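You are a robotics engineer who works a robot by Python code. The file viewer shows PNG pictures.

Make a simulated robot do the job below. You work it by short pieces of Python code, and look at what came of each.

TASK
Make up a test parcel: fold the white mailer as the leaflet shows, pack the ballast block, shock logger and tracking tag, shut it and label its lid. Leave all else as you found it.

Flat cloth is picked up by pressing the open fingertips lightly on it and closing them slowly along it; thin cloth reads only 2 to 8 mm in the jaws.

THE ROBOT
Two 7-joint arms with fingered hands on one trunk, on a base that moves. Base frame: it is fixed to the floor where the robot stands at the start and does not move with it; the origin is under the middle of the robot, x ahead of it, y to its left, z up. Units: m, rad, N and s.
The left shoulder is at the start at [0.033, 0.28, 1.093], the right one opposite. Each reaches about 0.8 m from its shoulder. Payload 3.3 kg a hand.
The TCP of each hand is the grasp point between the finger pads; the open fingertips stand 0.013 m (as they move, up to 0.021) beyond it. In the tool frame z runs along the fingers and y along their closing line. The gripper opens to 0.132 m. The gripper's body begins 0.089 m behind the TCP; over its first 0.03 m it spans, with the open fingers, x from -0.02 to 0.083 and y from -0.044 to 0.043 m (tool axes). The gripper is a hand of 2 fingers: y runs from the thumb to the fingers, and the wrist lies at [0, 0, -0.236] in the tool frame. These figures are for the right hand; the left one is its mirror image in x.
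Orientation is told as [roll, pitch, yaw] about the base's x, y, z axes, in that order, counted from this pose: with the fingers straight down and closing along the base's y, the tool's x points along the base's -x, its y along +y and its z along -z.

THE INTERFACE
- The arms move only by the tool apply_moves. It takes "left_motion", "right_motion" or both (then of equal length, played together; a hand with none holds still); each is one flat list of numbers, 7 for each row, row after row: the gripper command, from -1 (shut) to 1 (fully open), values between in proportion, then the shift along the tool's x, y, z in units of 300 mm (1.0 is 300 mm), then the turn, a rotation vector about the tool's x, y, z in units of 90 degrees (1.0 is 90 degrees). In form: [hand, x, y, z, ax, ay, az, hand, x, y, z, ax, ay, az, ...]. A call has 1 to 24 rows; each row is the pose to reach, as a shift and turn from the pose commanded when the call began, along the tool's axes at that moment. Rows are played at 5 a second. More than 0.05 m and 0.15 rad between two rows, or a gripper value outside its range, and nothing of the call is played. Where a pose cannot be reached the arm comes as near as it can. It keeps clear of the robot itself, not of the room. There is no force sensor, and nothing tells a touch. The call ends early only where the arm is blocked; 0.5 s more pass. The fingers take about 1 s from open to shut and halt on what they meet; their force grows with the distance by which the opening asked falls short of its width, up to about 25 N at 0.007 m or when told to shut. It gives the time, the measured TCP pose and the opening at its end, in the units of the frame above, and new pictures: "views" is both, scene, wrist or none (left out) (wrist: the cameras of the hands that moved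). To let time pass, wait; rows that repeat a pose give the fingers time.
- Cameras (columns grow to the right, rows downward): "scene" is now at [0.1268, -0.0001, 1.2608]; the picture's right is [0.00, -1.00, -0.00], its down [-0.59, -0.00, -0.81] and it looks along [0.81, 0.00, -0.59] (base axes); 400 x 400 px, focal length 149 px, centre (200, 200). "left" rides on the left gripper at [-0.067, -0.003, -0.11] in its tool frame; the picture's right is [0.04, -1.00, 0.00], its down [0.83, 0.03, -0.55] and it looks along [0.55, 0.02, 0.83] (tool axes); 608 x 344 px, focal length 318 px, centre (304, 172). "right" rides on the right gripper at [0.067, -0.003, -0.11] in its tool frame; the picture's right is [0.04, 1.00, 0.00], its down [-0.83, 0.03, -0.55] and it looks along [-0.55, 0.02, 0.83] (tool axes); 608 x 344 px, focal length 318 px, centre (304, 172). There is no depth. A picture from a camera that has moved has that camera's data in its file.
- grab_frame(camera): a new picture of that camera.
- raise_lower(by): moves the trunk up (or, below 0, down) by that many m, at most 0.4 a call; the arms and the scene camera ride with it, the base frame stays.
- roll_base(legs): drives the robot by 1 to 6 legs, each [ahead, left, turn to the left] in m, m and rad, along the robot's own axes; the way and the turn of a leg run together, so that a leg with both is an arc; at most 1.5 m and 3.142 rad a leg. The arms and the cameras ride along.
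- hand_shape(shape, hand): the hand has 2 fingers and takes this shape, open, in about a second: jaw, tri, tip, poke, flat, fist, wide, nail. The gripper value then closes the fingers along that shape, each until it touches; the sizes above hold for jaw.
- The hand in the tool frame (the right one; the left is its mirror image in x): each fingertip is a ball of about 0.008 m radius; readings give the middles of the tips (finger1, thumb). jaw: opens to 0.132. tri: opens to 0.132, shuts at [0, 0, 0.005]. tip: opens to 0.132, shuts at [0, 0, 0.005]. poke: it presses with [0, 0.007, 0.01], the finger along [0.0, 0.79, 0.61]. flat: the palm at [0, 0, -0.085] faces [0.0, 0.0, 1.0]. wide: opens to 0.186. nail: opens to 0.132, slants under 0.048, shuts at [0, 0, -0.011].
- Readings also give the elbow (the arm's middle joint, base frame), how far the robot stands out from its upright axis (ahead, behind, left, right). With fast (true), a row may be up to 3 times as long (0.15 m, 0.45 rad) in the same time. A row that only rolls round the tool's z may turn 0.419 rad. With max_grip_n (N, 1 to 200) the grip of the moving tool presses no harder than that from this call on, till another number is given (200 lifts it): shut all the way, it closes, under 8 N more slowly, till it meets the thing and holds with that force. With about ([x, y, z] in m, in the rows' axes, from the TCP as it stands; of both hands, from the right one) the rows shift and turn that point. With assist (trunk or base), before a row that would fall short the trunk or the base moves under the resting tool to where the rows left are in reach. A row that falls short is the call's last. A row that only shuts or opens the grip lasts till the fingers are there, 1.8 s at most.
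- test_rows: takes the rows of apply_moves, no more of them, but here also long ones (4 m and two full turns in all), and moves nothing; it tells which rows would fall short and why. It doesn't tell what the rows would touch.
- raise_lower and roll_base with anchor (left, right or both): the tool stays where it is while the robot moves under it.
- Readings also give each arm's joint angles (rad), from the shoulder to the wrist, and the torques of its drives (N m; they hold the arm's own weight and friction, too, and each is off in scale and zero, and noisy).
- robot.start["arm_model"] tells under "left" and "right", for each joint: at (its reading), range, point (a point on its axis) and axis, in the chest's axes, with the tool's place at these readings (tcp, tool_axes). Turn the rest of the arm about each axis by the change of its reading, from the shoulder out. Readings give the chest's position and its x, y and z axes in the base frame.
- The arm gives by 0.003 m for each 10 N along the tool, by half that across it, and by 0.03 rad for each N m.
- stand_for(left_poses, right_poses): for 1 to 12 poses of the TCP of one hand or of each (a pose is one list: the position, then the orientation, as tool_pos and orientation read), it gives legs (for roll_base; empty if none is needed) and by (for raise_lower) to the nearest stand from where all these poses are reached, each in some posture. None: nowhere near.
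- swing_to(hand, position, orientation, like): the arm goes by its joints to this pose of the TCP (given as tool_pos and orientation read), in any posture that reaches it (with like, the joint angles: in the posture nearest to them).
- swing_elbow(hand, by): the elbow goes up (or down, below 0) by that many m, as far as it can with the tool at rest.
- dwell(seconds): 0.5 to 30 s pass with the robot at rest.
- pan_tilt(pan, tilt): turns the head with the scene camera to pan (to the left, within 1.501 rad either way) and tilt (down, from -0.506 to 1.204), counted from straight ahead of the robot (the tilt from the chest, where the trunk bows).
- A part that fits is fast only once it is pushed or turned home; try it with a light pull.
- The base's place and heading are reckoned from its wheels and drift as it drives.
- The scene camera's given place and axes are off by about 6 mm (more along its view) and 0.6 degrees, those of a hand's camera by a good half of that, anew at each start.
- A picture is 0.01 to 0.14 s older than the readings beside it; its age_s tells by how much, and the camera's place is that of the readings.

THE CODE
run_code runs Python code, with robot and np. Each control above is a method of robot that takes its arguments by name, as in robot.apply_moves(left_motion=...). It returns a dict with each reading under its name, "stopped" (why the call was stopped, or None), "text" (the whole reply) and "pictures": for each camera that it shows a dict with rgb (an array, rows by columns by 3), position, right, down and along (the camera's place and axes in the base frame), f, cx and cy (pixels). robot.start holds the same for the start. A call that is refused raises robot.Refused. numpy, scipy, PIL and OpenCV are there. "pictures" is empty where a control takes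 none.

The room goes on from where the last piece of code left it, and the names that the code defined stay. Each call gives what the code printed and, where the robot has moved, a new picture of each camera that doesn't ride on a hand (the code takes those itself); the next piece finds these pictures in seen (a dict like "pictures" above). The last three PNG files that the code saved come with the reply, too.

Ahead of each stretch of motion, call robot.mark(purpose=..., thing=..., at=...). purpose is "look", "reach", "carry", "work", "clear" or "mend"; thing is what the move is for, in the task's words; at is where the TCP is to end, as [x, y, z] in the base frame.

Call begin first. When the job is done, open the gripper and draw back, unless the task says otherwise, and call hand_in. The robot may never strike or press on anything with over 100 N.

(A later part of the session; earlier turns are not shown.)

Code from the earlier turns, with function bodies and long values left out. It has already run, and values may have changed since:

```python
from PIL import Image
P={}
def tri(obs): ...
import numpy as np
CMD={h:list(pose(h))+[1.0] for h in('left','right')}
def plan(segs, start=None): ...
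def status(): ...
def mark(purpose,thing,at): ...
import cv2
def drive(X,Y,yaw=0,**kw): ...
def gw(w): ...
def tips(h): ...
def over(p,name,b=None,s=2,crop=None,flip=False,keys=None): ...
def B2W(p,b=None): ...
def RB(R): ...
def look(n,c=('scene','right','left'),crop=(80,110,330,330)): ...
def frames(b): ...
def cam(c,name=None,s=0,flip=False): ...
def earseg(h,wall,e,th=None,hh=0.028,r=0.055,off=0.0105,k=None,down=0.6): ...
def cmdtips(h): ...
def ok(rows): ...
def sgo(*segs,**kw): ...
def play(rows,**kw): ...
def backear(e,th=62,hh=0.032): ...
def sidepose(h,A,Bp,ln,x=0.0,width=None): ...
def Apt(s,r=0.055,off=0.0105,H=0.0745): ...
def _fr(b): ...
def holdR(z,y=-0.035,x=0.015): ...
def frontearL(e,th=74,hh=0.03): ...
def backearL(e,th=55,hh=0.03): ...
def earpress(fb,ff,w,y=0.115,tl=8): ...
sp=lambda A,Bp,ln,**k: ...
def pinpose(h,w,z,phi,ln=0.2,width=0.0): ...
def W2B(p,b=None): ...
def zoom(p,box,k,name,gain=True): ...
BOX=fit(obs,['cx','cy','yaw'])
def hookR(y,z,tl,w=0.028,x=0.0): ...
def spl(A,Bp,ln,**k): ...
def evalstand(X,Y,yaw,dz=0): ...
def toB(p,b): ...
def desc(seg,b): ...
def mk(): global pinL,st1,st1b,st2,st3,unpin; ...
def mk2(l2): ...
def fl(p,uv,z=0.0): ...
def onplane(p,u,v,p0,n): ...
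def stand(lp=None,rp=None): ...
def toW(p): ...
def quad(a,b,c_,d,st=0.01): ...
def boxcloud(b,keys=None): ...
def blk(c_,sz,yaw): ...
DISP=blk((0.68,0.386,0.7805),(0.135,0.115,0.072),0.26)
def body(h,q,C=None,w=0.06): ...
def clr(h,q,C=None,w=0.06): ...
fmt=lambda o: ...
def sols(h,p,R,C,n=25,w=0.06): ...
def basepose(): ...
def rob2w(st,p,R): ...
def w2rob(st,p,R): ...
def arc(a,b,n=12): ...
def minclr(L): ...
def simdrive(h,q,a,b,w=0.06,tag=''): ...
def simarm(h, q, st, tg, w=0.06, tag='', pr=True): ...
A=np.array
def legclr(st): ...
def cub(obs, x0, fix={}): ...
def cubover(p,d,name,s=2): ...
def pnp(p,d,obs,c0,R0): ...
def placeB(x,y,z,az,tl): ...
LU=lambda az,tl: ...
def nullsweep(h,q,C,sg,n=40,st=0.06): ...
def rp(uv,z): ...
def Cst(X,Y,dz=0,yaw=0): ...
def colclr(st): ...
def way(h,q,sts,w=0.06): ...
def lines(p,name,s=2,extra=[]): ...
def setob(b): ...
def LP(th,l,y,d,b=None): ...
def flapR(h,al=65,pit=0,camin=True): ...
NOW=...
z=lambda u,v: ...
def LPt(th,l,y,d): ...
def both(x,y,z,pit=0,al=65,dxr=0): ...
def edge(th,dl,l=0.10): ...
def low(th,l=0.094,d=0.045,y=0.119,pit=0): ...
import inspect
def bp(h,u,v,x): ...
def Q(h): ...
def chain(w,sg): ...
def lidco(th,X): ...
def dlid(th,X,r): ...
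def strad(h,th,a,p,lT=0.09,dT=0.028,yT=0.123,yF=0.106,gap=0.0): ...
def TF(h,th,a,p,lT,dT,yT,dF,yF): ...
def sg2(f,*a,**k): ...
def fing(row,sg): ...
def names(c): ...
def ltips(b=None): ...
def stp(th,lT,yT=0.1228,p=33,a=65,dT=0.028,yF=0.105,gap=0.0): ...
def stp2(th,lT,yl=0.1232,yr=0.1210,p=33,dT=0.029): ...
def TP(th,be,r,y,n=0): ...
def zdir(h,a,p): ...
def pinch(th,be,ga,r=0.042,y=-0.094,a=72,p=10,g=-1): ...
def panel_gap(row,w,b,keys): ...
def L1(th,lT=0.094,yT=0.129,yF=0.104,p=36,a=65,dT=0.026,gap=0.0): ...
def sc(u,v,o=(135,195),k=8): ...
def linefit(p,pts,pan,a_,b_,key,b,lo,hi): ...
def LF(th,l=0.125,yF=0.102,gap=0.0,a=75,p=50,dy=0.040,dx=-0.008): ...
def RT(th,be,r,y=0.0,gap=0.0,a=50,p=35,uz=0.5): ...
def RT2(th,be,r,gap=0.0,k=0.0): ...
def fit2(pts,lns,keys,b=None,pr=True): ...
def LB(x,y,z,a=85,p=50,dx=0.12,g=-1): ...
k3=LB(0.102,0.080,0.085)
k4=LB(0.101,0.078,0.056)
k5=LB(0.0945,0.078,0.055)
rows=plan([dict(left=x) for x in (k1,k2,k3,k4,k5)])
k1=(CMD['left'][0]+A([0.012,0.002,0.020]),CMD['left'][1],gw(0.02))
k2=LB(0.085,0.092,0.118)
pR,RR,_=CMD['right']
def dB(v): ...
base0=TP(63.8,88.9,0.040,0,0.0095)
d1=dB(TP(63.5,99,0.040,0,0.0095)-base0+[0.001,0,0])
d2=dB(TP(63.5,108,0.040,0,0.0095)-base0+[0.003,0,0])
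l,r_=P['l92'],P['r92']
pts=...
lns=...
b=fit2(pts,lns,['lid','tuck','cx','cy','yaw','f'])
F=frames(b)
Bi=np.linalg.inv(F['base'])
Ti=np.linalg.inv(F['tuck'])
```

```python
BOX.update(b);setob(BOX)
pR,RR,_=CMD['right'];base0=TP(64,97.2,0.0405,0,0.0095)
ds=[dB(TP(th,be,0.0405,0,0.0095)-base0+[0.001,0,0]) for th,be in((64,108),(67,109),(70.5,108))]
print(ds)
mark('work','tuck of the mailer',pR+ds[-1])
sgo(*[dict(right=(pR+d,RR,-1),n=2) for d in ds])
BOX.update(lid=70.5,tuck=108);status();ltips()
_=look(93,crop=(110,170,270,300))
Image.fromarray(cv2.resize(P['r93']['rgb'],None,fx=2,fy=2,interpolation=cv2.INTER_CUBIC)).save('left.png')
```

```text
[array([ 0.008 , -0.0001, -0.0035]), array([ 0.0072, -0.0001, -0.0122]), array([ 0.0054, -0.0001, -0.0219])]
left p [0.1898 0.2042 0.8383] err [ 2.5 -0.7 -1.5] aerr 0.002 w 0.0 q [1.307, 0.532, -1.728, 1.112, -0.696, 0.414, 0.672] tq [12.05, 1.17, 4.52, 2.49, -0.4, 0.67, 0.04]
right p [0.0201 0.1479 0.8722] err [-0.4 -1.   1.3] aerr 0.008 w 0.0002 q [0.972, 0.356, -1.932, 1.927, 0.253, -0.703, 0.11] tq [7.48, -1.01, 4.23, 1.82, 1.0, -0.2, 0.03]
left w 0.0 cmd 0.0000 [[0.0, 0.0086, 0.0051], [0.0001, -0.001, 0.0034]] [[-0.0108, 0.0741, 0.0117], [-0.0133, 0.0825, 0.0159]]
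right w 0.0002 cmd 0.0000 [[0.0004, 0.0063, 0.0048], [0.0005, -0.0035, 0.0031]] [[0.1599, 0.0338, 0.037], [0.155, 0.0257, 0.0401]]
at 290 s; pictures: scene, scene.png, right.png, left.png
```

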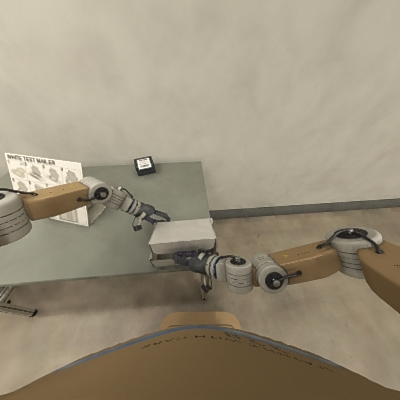

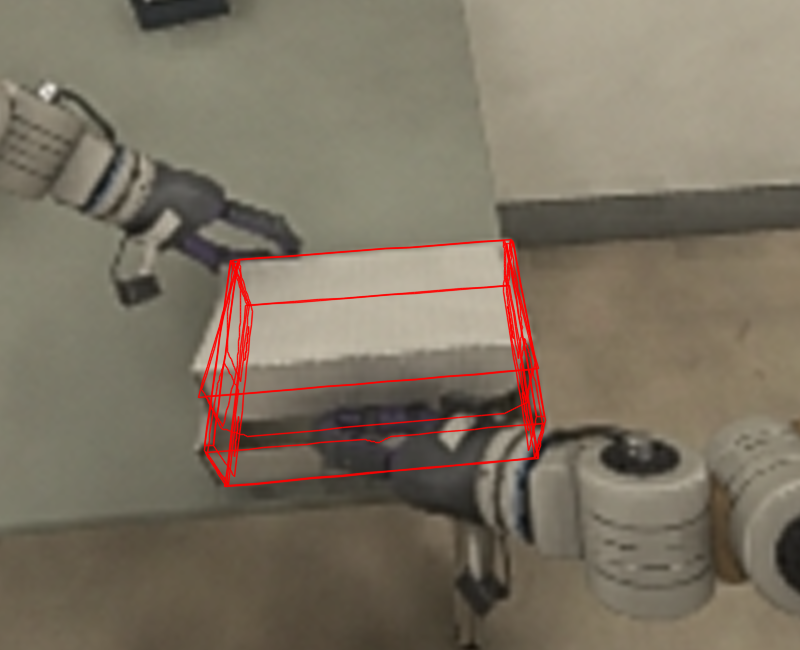

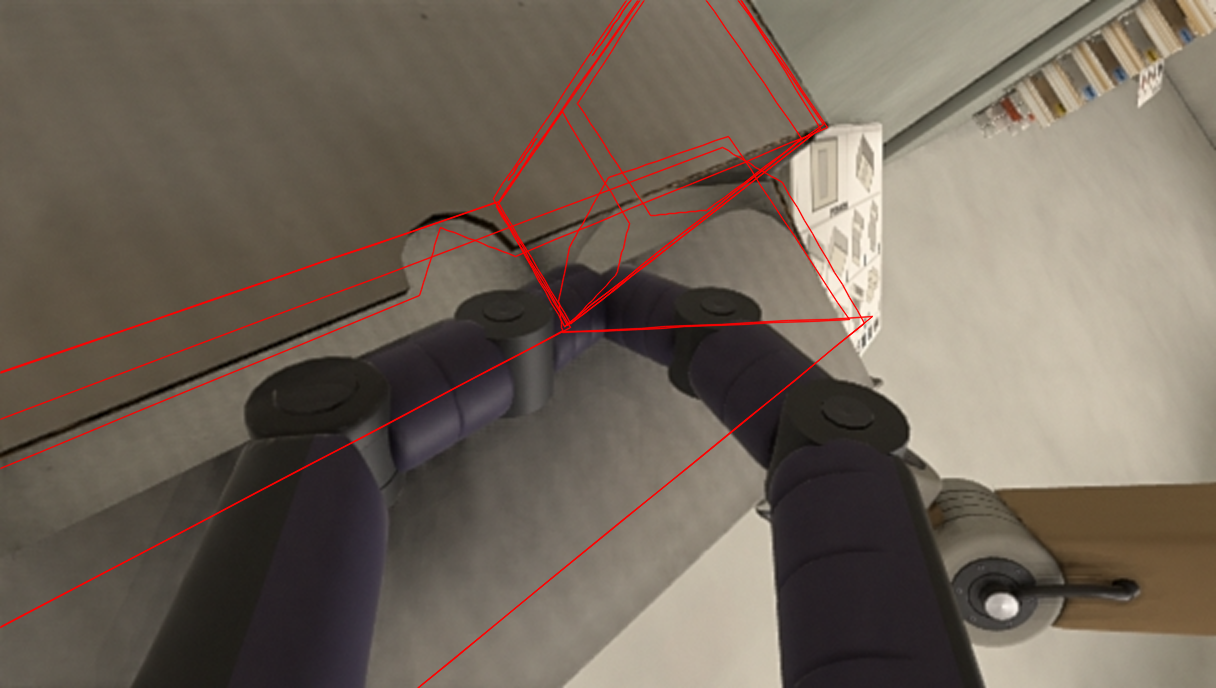

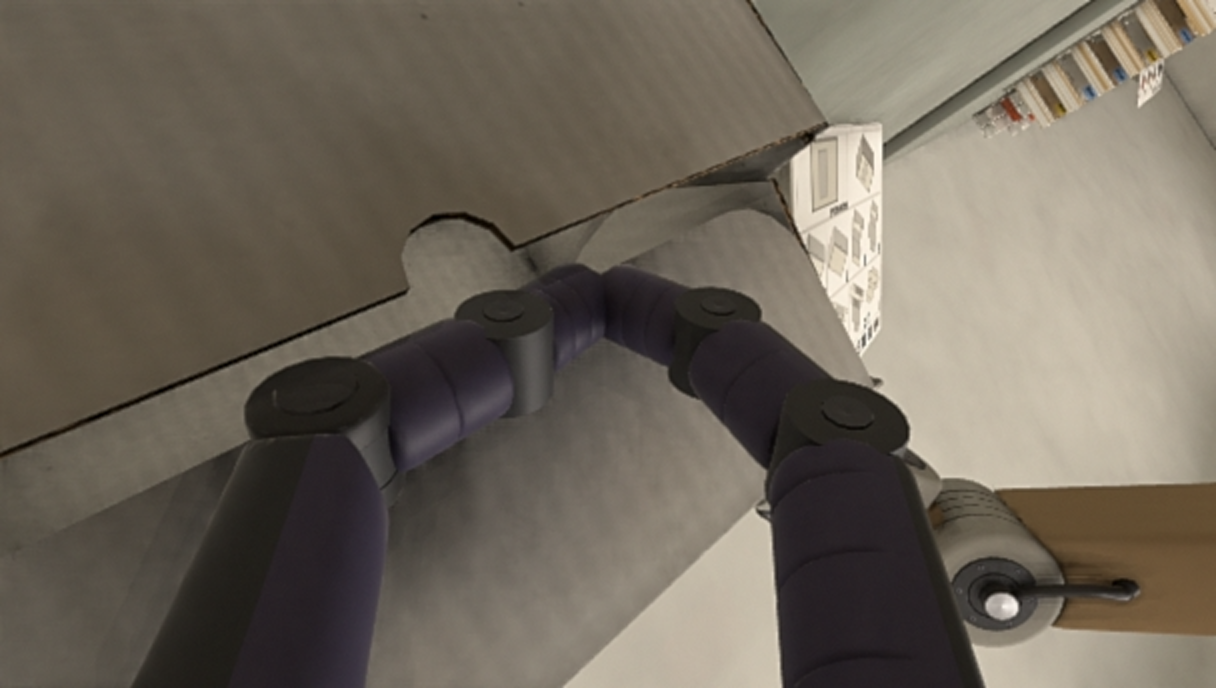

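```python
l,r_=P['l93'],P['r93']
Image.fromarray(cv2.resize(l['rgb'],None,fx=2,fy=2,interpolation=cv2.INTER_CUBIC)).save('z.png')
pts=[(r_,2,'f',-0.0735,0.123,(826,124)),(r_,2,'f',-0.0735,0.0,(460,270)),(r_,2,'lid',0.162,0.117,(880,381))]
lns=[(r_,2,'tuck',(0.063,-0.02),(0.063,0.09),[(0,556),(715,218)]),(r_,2,'lid',(0.162,-0.02),(0.162,0.09),[(565,684),(755,510)]),(r_,2,'f',(-0.0735,-0.04),(-0.0735,0.1),[(0,453),(400,292)])]
b=fit2(pts,lns,['lid','tuck','cx','cy'],dict(BOX,lid=63,f=88.5,yaw=-0.005))
F=frames(b);Bi=np.linalg.inv(F['base'])
print('tuck tip',(Bi@F['tuck']@[0.063,0,0,1])[:3],'wall top',(Bi@F['f']@[-0.0735,0.05,0,1])[:3])
Ti=np.linalg.inv(F['tuck']);print([np.round((Ti@np.r_[t,1])[:3],4) for t in tips('right')])
over(r_,'right.png',b)
BOX.update(b);BOX.update(cx=0.0968,cy=0.1235);setob(BOX)
print('now',panel_gap(CMD['left'],0,BOX,['b','lid','sl']),[np.round(W2B(t),4) for t in tips('left')])
def LS(Fx,Fz,a,p,xT=0.0935,yT=0.083,zT=0.052):
    z=zdir('left',a,p);T_=A([xT,yT,zT]);D=A([Fx-xT,0,Fz-zT]);D[1]=-(D@z)/z[1];u=D/np.linalg.norm(D);R=np.c_[np.cross(u,z),u,z]
    return (B2W(T_+D/2-0.005*z+0.0005*u),RB(R),gw(np.linalg.norm(D)-0.017))
def LSl(th,l=0.09,gap=0,**k):
    f=LPt(th,l,0,-0.0095-gap);return LS(f[0],f[2],90,32,**k)
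W_=[LS(0.095,0.085,87,46),LS(0.062,0.110,89,39),LSl(63,gap=0.006),LSl(63),LSl(72),LSl(88)]
rows=plan([dict(left=x) for x in W_])
for row in rows['left']: print(np.round(W2B(row[0]),3),'w %.3f'%((row[2]+1)*0.066),panel_gap(row,(row[2]+1)*0.066,BOX,['lid','b','sl']))
q=simarm('left',Q('left'),NOW,[x[:2] for x in W_],w=0.1)
print(ok(rows))
```

```text
{'lid': 64.1615, 'tuck': 106.565, 'cx': 0.0943, 'cy': 0.1169} res [ 2.9 -1.1 -3.1  2.7  5.9 -4.5 -2.3 -0.2  0.   2.7 -3.2 -2.5]
tuck tip [-0.0735 -0.      0.0819] wall top [-0.0844  0.05    0.0735]
[array([ 0.0534,  0.0385, -0.0032]), array([0.0573, 0.0304, 0.001 ])]
now {'Fb': -0.0045, 'Flid': -0.0045, 'Fsl': 0.0394, 'Tb': -0.0024, 'Tlid': 0.0043, 'Tsl': -0.0029} [array([0.092 , 0.0713, 0.0589]), array([0.0929, 0.0798, 0.0541])]
[0.092 0.075 0.066] w 0.015 {'Flid': -0.0004, 'Fb': -0.0004, 'Fsl': 0.0526, 'Tlid': 0.0019, 'Tb': -0.0021, 'Tsl': -0.0028}
[0.094 0.069 0.072] w 0.031 {'Flid': 0.0075, 'Fb': 0.0075, 'Fsl': 0.0665, 'Tlid': -0.0006, 'Tb': -0.0028, 'Tsl': -0.0035}
[0.09  0.067 0.075] w 0.039 {'Flid': 0.0092, 'Fb': 0.0094, 'Fsl': 0.0708, 'Tlid': -0.0003, 'Tb': -0.0023, 'Tsl': -0.0028}
[0.086 0.066 0.078] w 0.047 {'Flid': 0.0115, 'Fb': 0.0151, 'Fsl': 0.0754, 'Tlid': 0.0002, 'Tb': -0.0012, 'Tsl': -0.0018}
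[0.082 0.064 0.081] w 0.056 {'Flid': 0.0133, 'Fb': 0.0231, 'Fsl': 0.0775, 'Tlid': 0.0011, 'Tb': 0.0001, 'Tsl': -0.0001}
[0.077 0.063 0.085] w 0.064 {'Flid': 0.0144, 'Fb': 0.0324, 'Fsl': 0.0791, 'Tlid': 0.0025, 'Tb': 0.0015, 'Tsl': 0.002}
[0.069 0.063 0.087] w 0.078 {'Flid': 0.0136, 'Fb': 0.0477, 'Fsl': 0.0793, 'Tlid': 0.0013, 'Tb': 0.0003, 'Tsl': 0.0006}
[0.06  0.063 0.09 ] w 0.092 {'Flid': 0.0114, 'Fb': 0.0644, 'Fsl': 0.0788, 'Tlid': 0.0004, 'Tb': -0.0, 'Tsl': -0.0}
[0.051 0.063 0.093] w 0.106 {'Flid': 0.0078, 'Fb': 0.0818, 'Fsl': 0.0779, 'Tlid': 0.0002, 'Tb': 0.0001, 'Tsl': 0.0004}
[0.05  0.065 0.09 ] w 0.104 {'Flid': 0.0018, 'Fb': 0.081, 'Fsl': 0.0737, 'Tlid': 0.0005, 'Tb': 0.0005, 'Tsl': 0.0006}
[0.046 0.069 0.084] w 0.099 {'Flid': -0.0093, 'Fb': 0.081, 'Fsl': 0.0626, 'Tlid': 0.0012, 'Tb': 0.0008, 'Tsl': 0.0013}
[0.044 0.073 0.078] w 0.095 {'Flid': -0.0103, 'Fb': 0.0806, 'Fsl': 0.05, 'Tlid': 0.0024, 'Tb': 0.0017, 'Tsl': 0.0025}
[0.043 0.076 0.072] w 0.091 {'Flid': -0.0122, 'Fb': 0.081, 'Fsl': 0.0354, 'Tlid': 0.0026, 'Tb': 0.0015, 'Tsl': 0.0029}
 rows 13 err 0.000 mar 0.67 box -0.009 leaf 0.201 disp 0.400 wall 0.545 table 0.058 q [ 1.24  0.67 -1.9   1.24 -0.24  0.67 -0.29] elb [-0.03  0.52  1.14]
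True
at 290 s; pictures: scene, z.png, right.png
```

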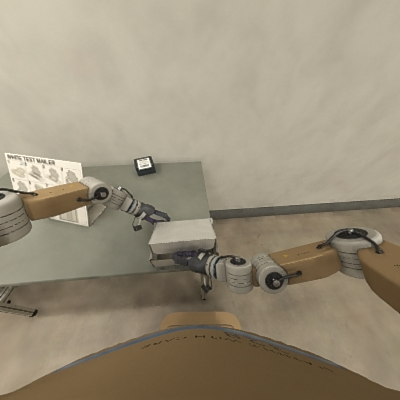

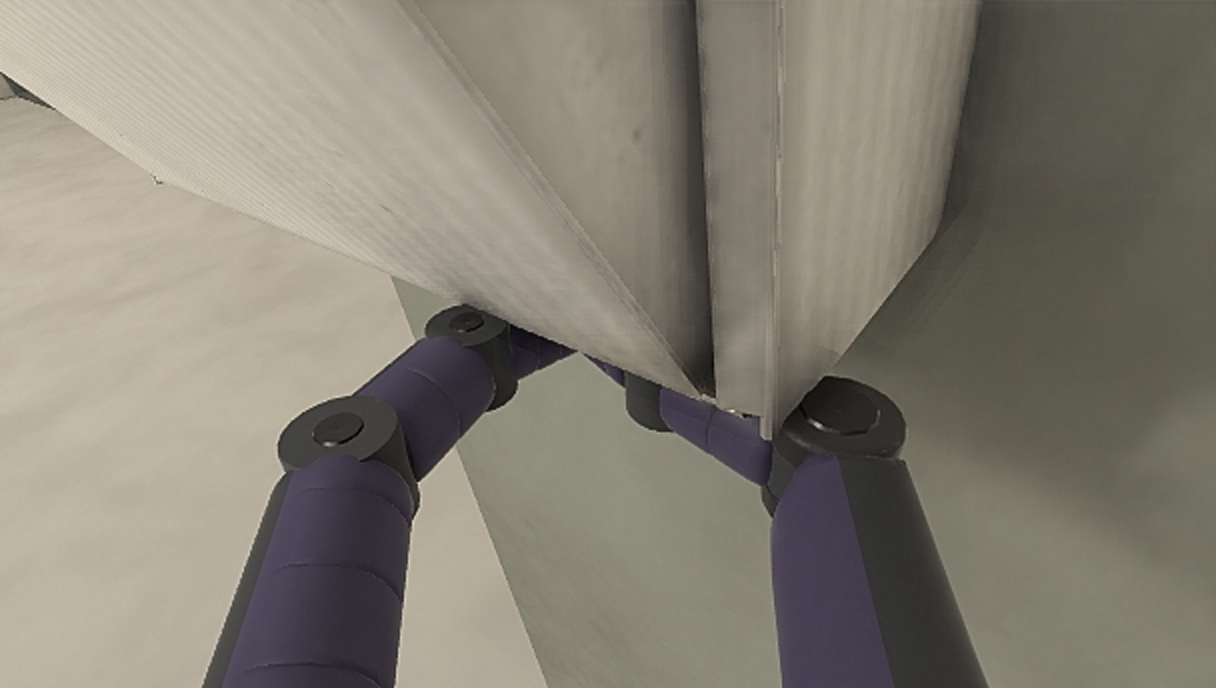

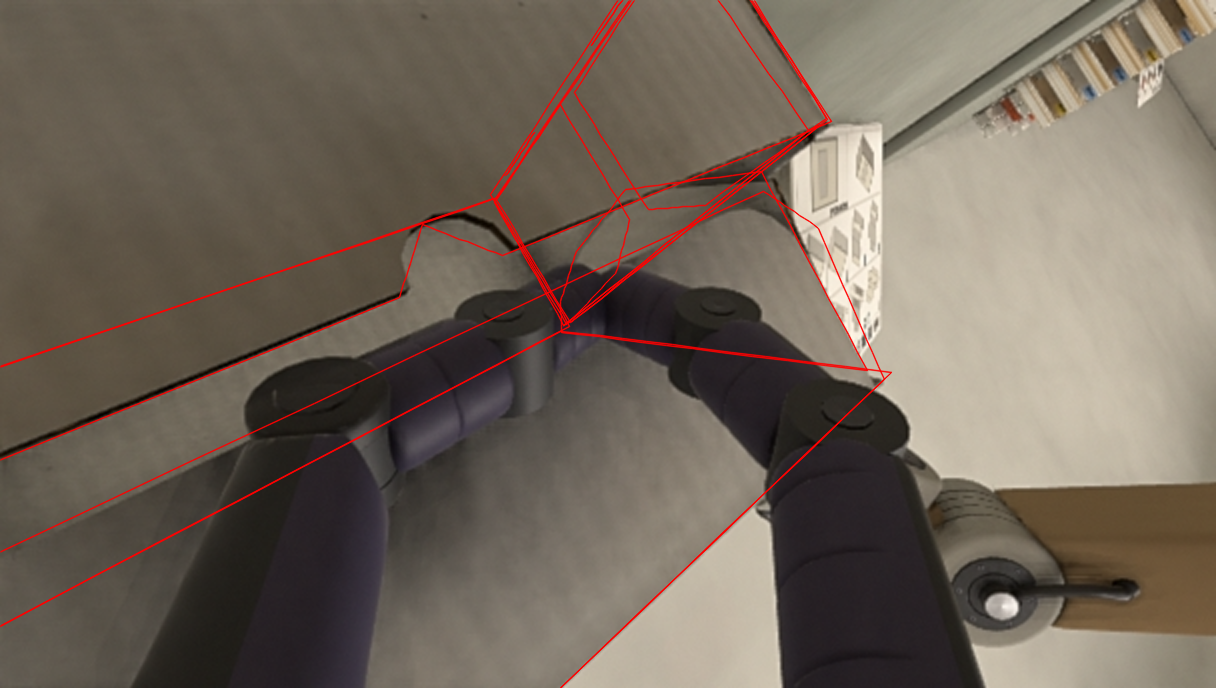

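```python
W_=[LS(0.0945,0.085,87,46,xT=0.093),LS(0.062,0.110,89,39,xT=0.0905),LSl(63,gap=0.006,xT=0.0905),LSl(66,xT=0.0905),LSl(70,xT=0.0905),LSl(74,xT=0.0905)]
mark('work','lid of the mailer',W_[-1][0])
sgo(*[dict(left=x) for x in W_])
BOX.update(lid=73,tuck=110);status();ltips()
_=look(94,crop=(110,170,270,300))
```

```text
left p [0.1418 0.1908 0.8655] err [ 0.6 -2.3  1.9] aerr 0.015 w 0.0974 q [1.243, 0.702, -1.836, 1.299, -0.3, 0.635, -0.058] tq [8.54, 2.31, 2.01, 1.2, -1.06, 0.11, -0.38]
right p [0.0191 0.1468 0.8694] err [-1.3 -2.2 -1.5] aerr 0.007 w 0.0002 q [0.972, 0.356, -1.932, 1.927, 0.248, -0.703, 0.113] tq [9.2, -1.6, 6.26, 2.02, 1.53, 0.06, 0.08]
left w 0.0974 cmd 0.0958 [[-0.0001, 0.057, 0.0048], [0.0003, -0.0559, 0.0053]] [[0.0912, 0.0462, -0.011], [-0.013, 0.0798, 0.0166]]
right w 0.0002 cmd 0.0000 [[0.0004, 0.0063, 0.0048], [0.0001, -0.0037, 0.0035]] [[0.1585, 0.0307, 0.0321], [0.1533, 0.0227, 0.0353]]
at 293 s; pictures: scene, scene.png, right.png, left.png
```

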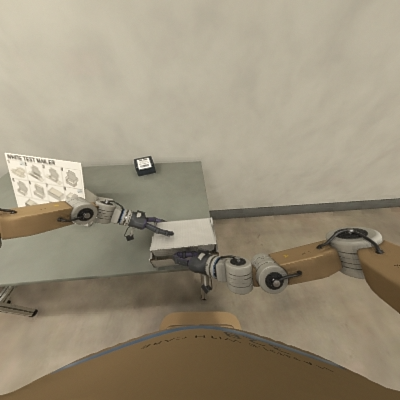

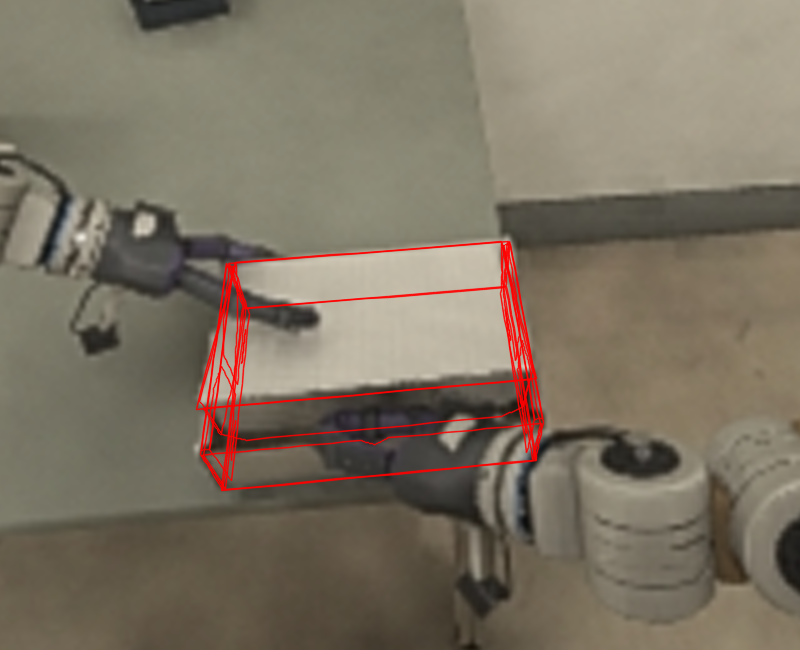

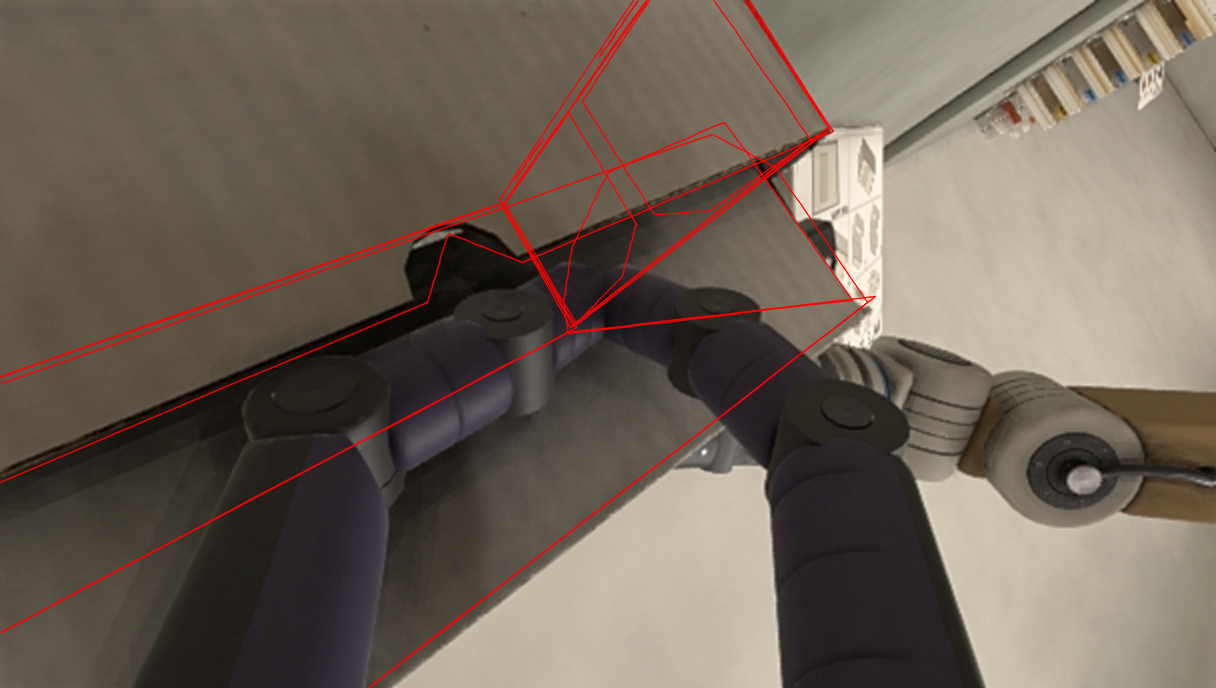

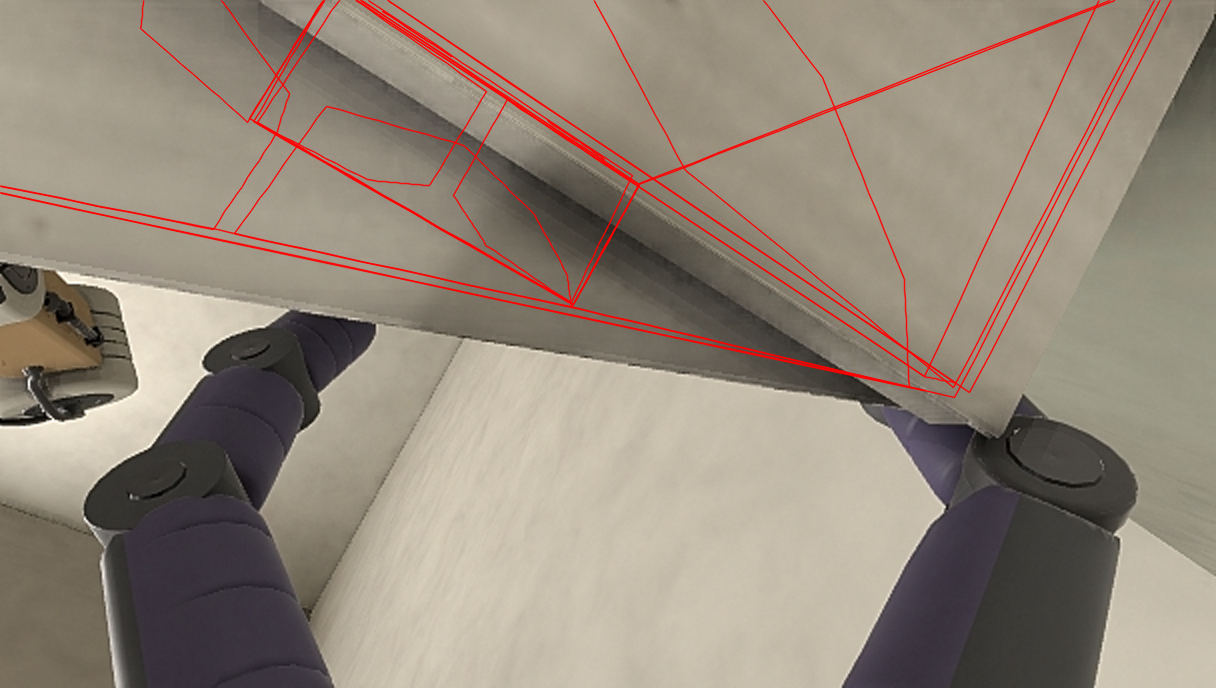

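```python
pR,RR,_=CMD['right']
def RH(x,y,z,a=56,p=36,uz=0.22):
    zz=zdir('right',a,p);h_=np.cross([0,0,1],zz);h_/=np.linalg.norm(h_);v=np.cross(zz,h_);k=uz/v[2]
    u=h_*np.sqrt(1-k*k)+v*k;R=np.c_[np.cross(u,zz),u,zz]
    return (B2W(A([x,y,z])+0.008*u-0.005*zz),RB(R),-1)
segs=[dict(left=LSl(78,xT=0.0915),right=(pR+dB([-0.008,0,0.003]),RR,-1),n=2),
      dict(left=LSl(83,xT=0.093),right=(pR+dB([-0.030,-0.004,0.016]),RR,-1),n=2),
      dict(left=LSl(88,xT=0.094),right=RH(-0.092,0.008,0.112),n=2),
      dict(left=LSl(90,xT=0.095),right=RH(-0.066,0.0,0.100),n=1),
      dict(right=RH(-0.064,0.0,0.0815),n=2)]
q=simarm('right',Q('right'),NOW,[s_['right'][:2] for s_ in segs],w=0)
rows=plan(segs);print(ok(rows))
for row in rows['right']: print(np.round(W2B(row[0]),3),panel_gap(row,0,dict(BOX,lid=87,tuck=92),['lid','f']))
mark('work','lid of the mailer',segs[-1]['right'][0])
sgo(*segs)
BOX.update(lid=90,tuck=90);status();ltips()
_=look(95,crop=(110,170,270,300))
```

```text
rows 8 err 0.000 mar 0.41 box -0.009 leaf 0.490 disp 0.618 wall 0.738 table 0.119 q [ 1.16  0.38 -1.98  1.95  0.02 -0.68 -0.01] elb [-0.08 -0.28  1.11]
True
[-0.08   0.025  0.091] {'Flid': 0.002, 'Ff': 0.0105, 'Tlid': -0.0072, 'Tf': 0.0039}
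[-0.084  0.025  0.093] {'Flid': 0.0048, 'Ff': 0.0119, 'Tlid': -0.0059, 'Tf': 0.0042}
[-0.095  0.023  0.099] {'Flid': 0.0164, 'Ff': 0.0208, 'Tlid': 0.0044, 'Tf': 0.0096}
[-0.106  0.021  0.106] {'Flid': 0.0288, 'Ff': 0.0319, 'Tlid': 0.0169, 'Tf': 0.0199}
[-0.105  0.018  0.109] {'Flid': 0.0294, 'Ff': 0.033, 'Tlid': 0.0176, 'Tf': 0.0218}
[-0.103  0.016  0.111] {'Flid': 0.0302, 'Ff': 0.0342, 'Tlid': 0.0188, 'Tf': 0.024}
[-0.102  0.013  0.114] {'Flid': 0.0309, 'Ff': 0.0354, 'Tlid': 0.0205, 'Tf': 0.0266}
[-0.1    0.01   0.117] {'Flid': 0.0318, 'Ff': 0.0366, 'Tlid': 0.0226, 'Tf': 0.0295}
[-0.074  0.002  0.105] {'Flid': 0.0121, 'Ff': 0.0214, 'Tlid': 0.009, 'Tf': 0.0243}
[-0.073  0.002  0.095] {'Flid': 0.0029, 'Ff': 0.0128, 'Tlid': -0.0002, 'Tf': 0.0182}
[-0.072  0.002  0.086] {'Flid': -0.0063, 'Ff': 0.0052, 'Tlid': -0.0094, 'Tf': 0.0135}
left p [0.1398 0.2006 0.8501] err [-0.6 -0.2 -1.2] aerr 0.007 w 0.0927 q [1.237, 0.691, -1.913, 1.26, -0.218, 0.66, -0.321] tq [13.46, 1.79, 5.41, 0.7, 0.7, 0.01, 0.0]
right p [0.0245 0.125  0.8683] err [-0.3 -0.8  1.1] aerr 0.004 w 0.0002 q [1.155, 0.37, -2.0, 1.958, 0.045, -0.698, -0.023] tq [7.33, -1.28, 3.37, 1.66, 0.5, 0.02, 0.01]
left w 0.0927 cmd 0.0918 [[-0.0004, 0.054, 0.0049], [0.0003, -0.0556, 0.004]] [[0.0907, 0.0637, -0.0084], [-0.0125, 0.0836, 0.0225]]
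right w 0.0002 cmd 0.0000 [[0.0004, 0.0063, 0.0048], [0.0001, -0.0037, 0.0035]] [[0.1573, 0.0085, -0.0121], [0.1506, 0.001, -0.0109]]
at 295 s; pictures: scene, scene.png, right.png, left.png
```

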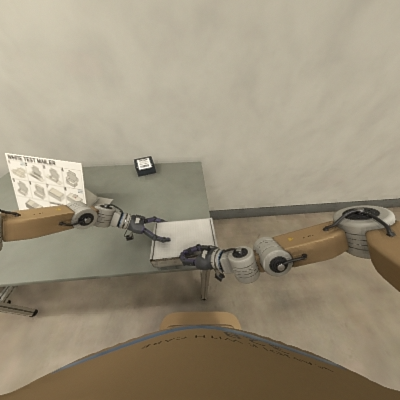

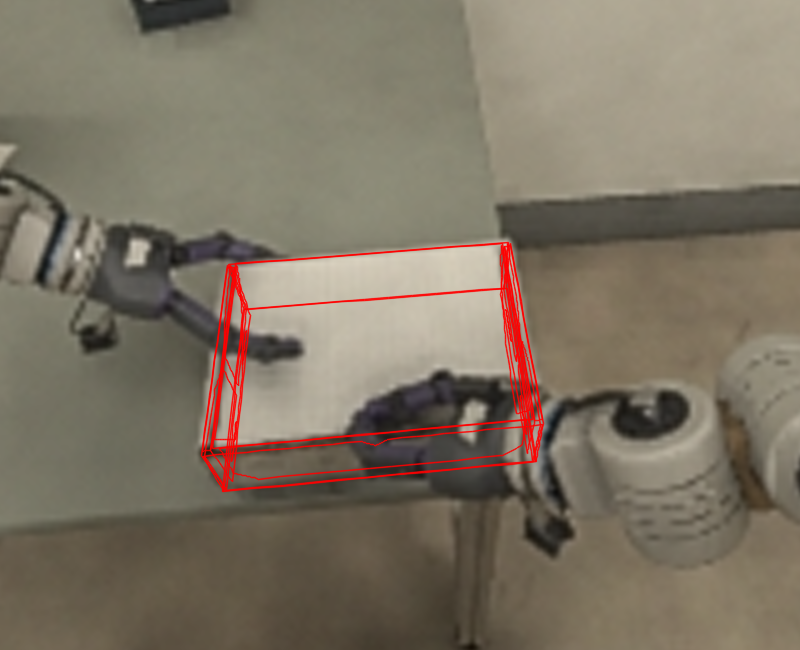

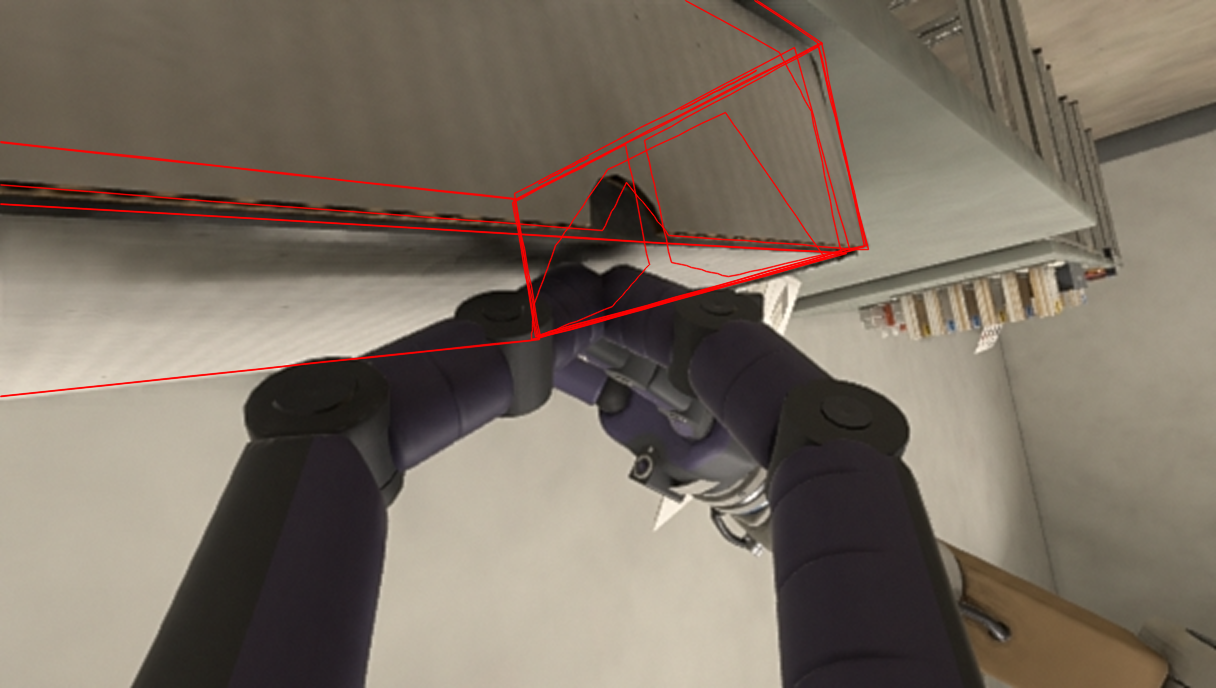

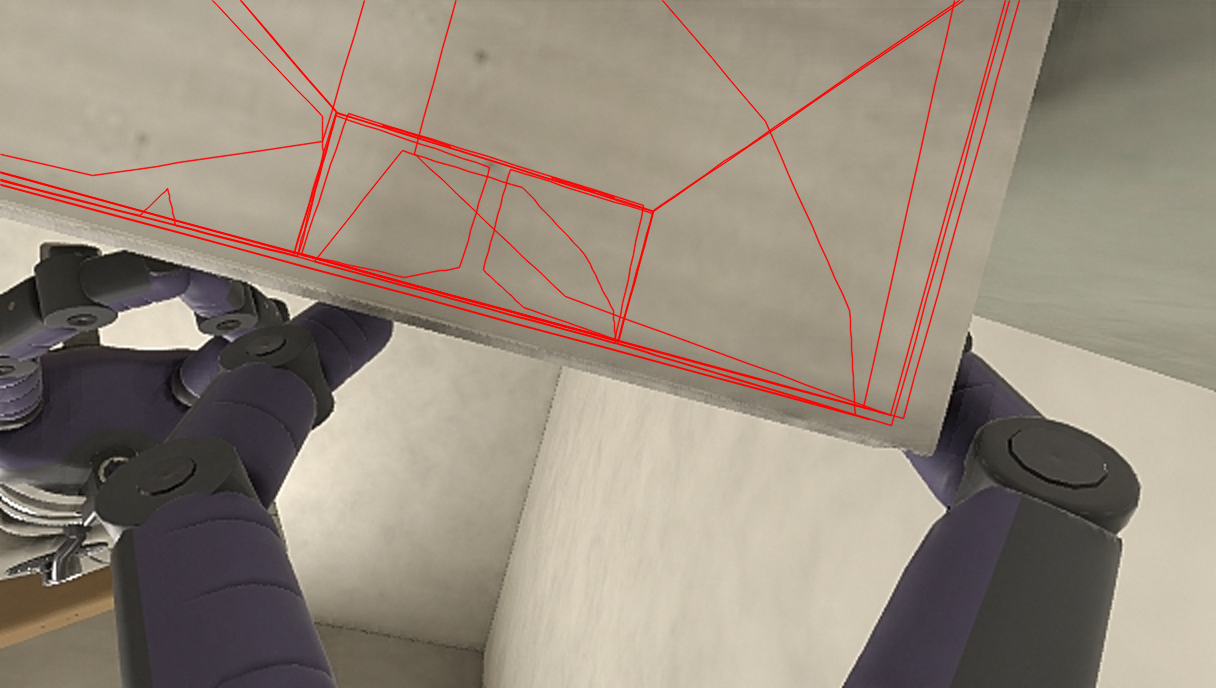

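```python
pR,RR,_=CMD['right']
mark('work','lid of the mailer',pR+[0,0,-0.003])
sgo(dict(right=(pR+A([0,0,-0.003]),RR,-1),n=2))
status();ltips()
p=cam('right','r96',0);over(p,'right.png')
Image.fromarray(cv2.resize(np.vstack([P['r95']['rgb'][60:200],p['rgb'][60:200]]),None,fx=2,fy=2,interpolation=cv2.INTER_CUBIC)).save('z.png')
```

```text
left p [0.1404 0.2005 0.8499] err [-0.  -0.2 -1.4] aerr 0.005 w 0.0915 q [1.237, 0.691, -1.915, 1.26, -0.218, 0.658, -0.321] tq [13.1, 2.0, 5.76, 1.52, 0.84, 0.26, 0.02]
right p [0.0256 0.1246 0.8657] err [ 0.7 -1.3  1.5] aerr 0.003 w 0.0002 q [1.15, 0.37, -2.004, 1.951, 0.052, -0.693, -0.031] tq [7.05, -1.17, 3.27, 1.63, 0.47, -0.11, 0.02]
left w 0.0915 cmd 0.0918 [[-0.0005, 0.0525, 0.0064], [0.0003, -0.0556, 0.004]] [[0.0888, 0.0626, -0.0068], [-0.0131, 0.0837, 0.0225]]
right w 0.0002 cmd 0.0000 [[0.0004, 0.0063, 0.0048], [0.0001, -0.0037, 0.0035]] [[0.1562, 0.008, -0.0094], [0.1496, 0.0005, -0.0083]]
at 296 s; pictures: scene, right.png, z.png
```

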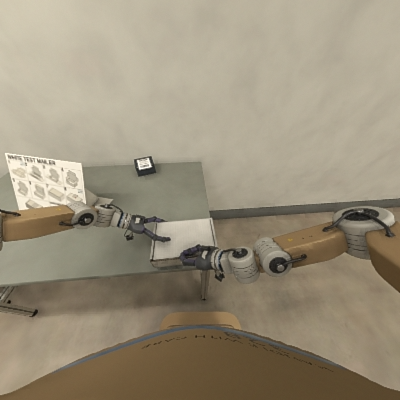

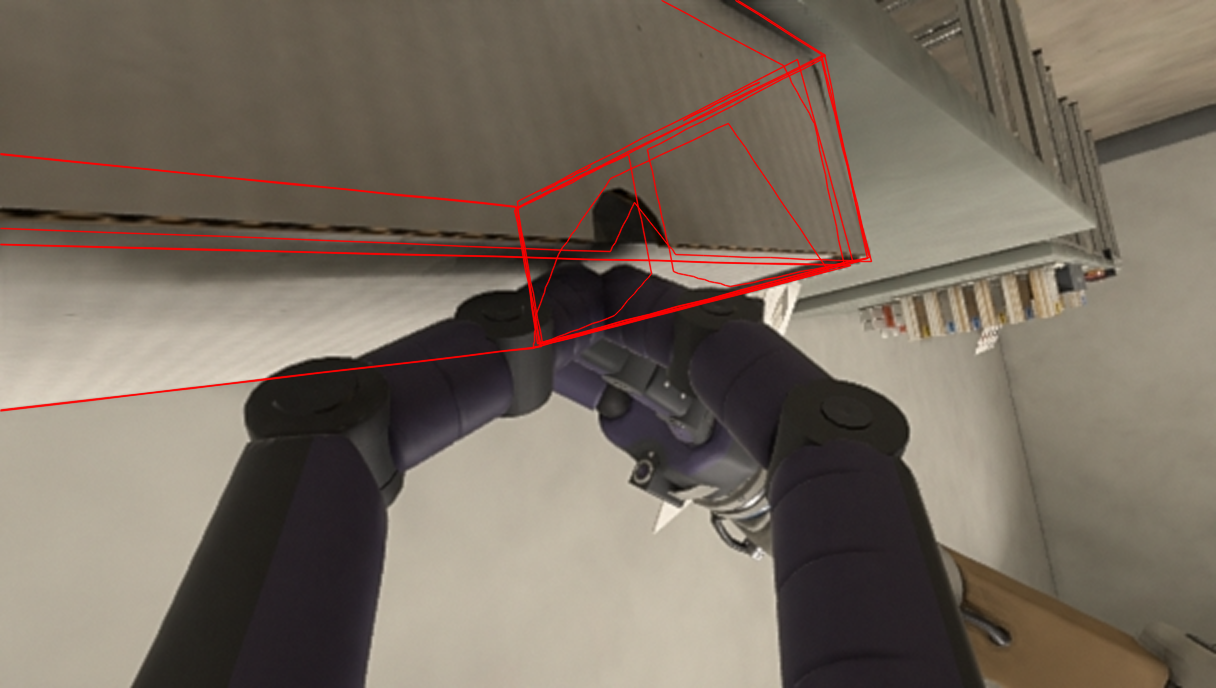

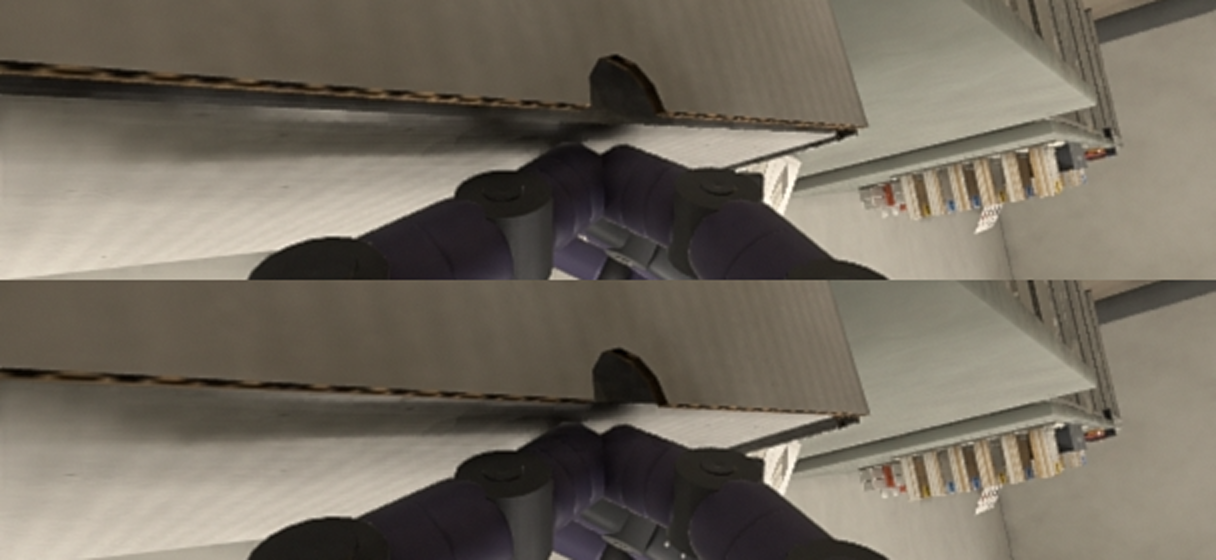

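```python
def up(p,box,k): 
    return cv2.resize(p['rgb'][box[1]:box[3],box[0]:box[2]],None,fx=k,fy=k,interpolation=cv2.INTER_CUBIC)
Image.fromarray(np.vstack([np.hstack([up(P['l64'],(90,50,320,240),3),up(P['l71'],(280,90,510,280),3)]),np.hstack([up(P['l73'],(100,154,330,344),3),up(P['l72'],(130,154,360,344),3)])])).save('a.png')
Image.fromarray(np.hstack([up(P['r83'],(390,75,470,165),7),up(P['r82'],(390,80,470,170),7)])).save('b.png')
for k in ('l59','l64','l71','l72','l73','r82','r83','r85'): print(k,np.round(P[k]['position'],3),np.round(P[k]['along'],2))
print(DISP.min(0),DISP.max(0))
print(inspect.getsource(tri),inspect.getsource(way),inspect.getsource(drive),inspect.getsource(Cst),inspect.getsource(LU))
```

```text
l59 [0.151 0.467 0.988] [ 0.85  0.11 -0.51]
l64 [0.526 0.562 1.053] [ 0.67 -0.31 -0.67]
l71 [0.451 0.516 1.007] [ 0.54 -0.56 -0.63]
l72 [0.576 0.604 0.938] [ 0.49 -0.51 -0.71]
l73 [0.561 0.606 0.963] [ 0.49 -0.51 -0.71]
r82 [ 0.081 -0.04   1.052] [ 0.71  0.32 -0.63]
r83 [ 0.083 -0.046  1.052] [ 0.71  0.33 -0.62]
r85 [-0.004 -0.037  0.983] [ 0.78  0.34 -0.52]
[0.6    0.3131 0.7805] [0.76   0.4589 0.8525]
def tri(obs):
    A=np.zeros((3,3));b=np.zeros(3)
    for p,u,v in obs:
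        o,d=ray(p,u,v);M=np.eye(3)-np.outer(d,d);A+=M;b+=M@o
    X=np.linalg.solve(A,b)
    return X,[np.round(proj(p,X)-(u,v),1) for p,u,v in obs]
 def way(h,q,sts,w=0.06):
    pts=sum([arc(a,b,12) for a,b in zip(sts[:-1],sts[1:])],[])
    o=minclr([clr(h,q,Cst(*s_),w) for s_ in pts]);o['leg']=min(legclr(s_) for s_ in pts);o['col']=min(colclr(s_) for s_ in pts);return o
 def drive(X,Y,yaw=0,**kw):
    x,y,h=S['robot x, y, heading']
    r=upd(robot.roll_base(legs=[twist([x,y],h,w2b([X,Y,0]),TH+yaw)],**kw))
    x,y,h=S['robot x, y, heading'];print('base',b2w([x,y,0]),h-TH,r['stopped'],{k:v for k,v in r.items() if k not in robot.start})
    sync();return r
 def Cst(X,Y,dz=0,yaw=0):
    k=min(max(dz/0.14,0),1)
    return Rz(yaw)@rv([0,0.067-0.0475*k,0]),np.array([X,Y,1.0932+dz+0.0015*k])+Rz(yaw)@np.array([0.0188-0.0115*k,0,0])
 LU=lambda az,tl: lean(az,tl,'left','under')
at 296 s; pictures: a.png, b.png
```

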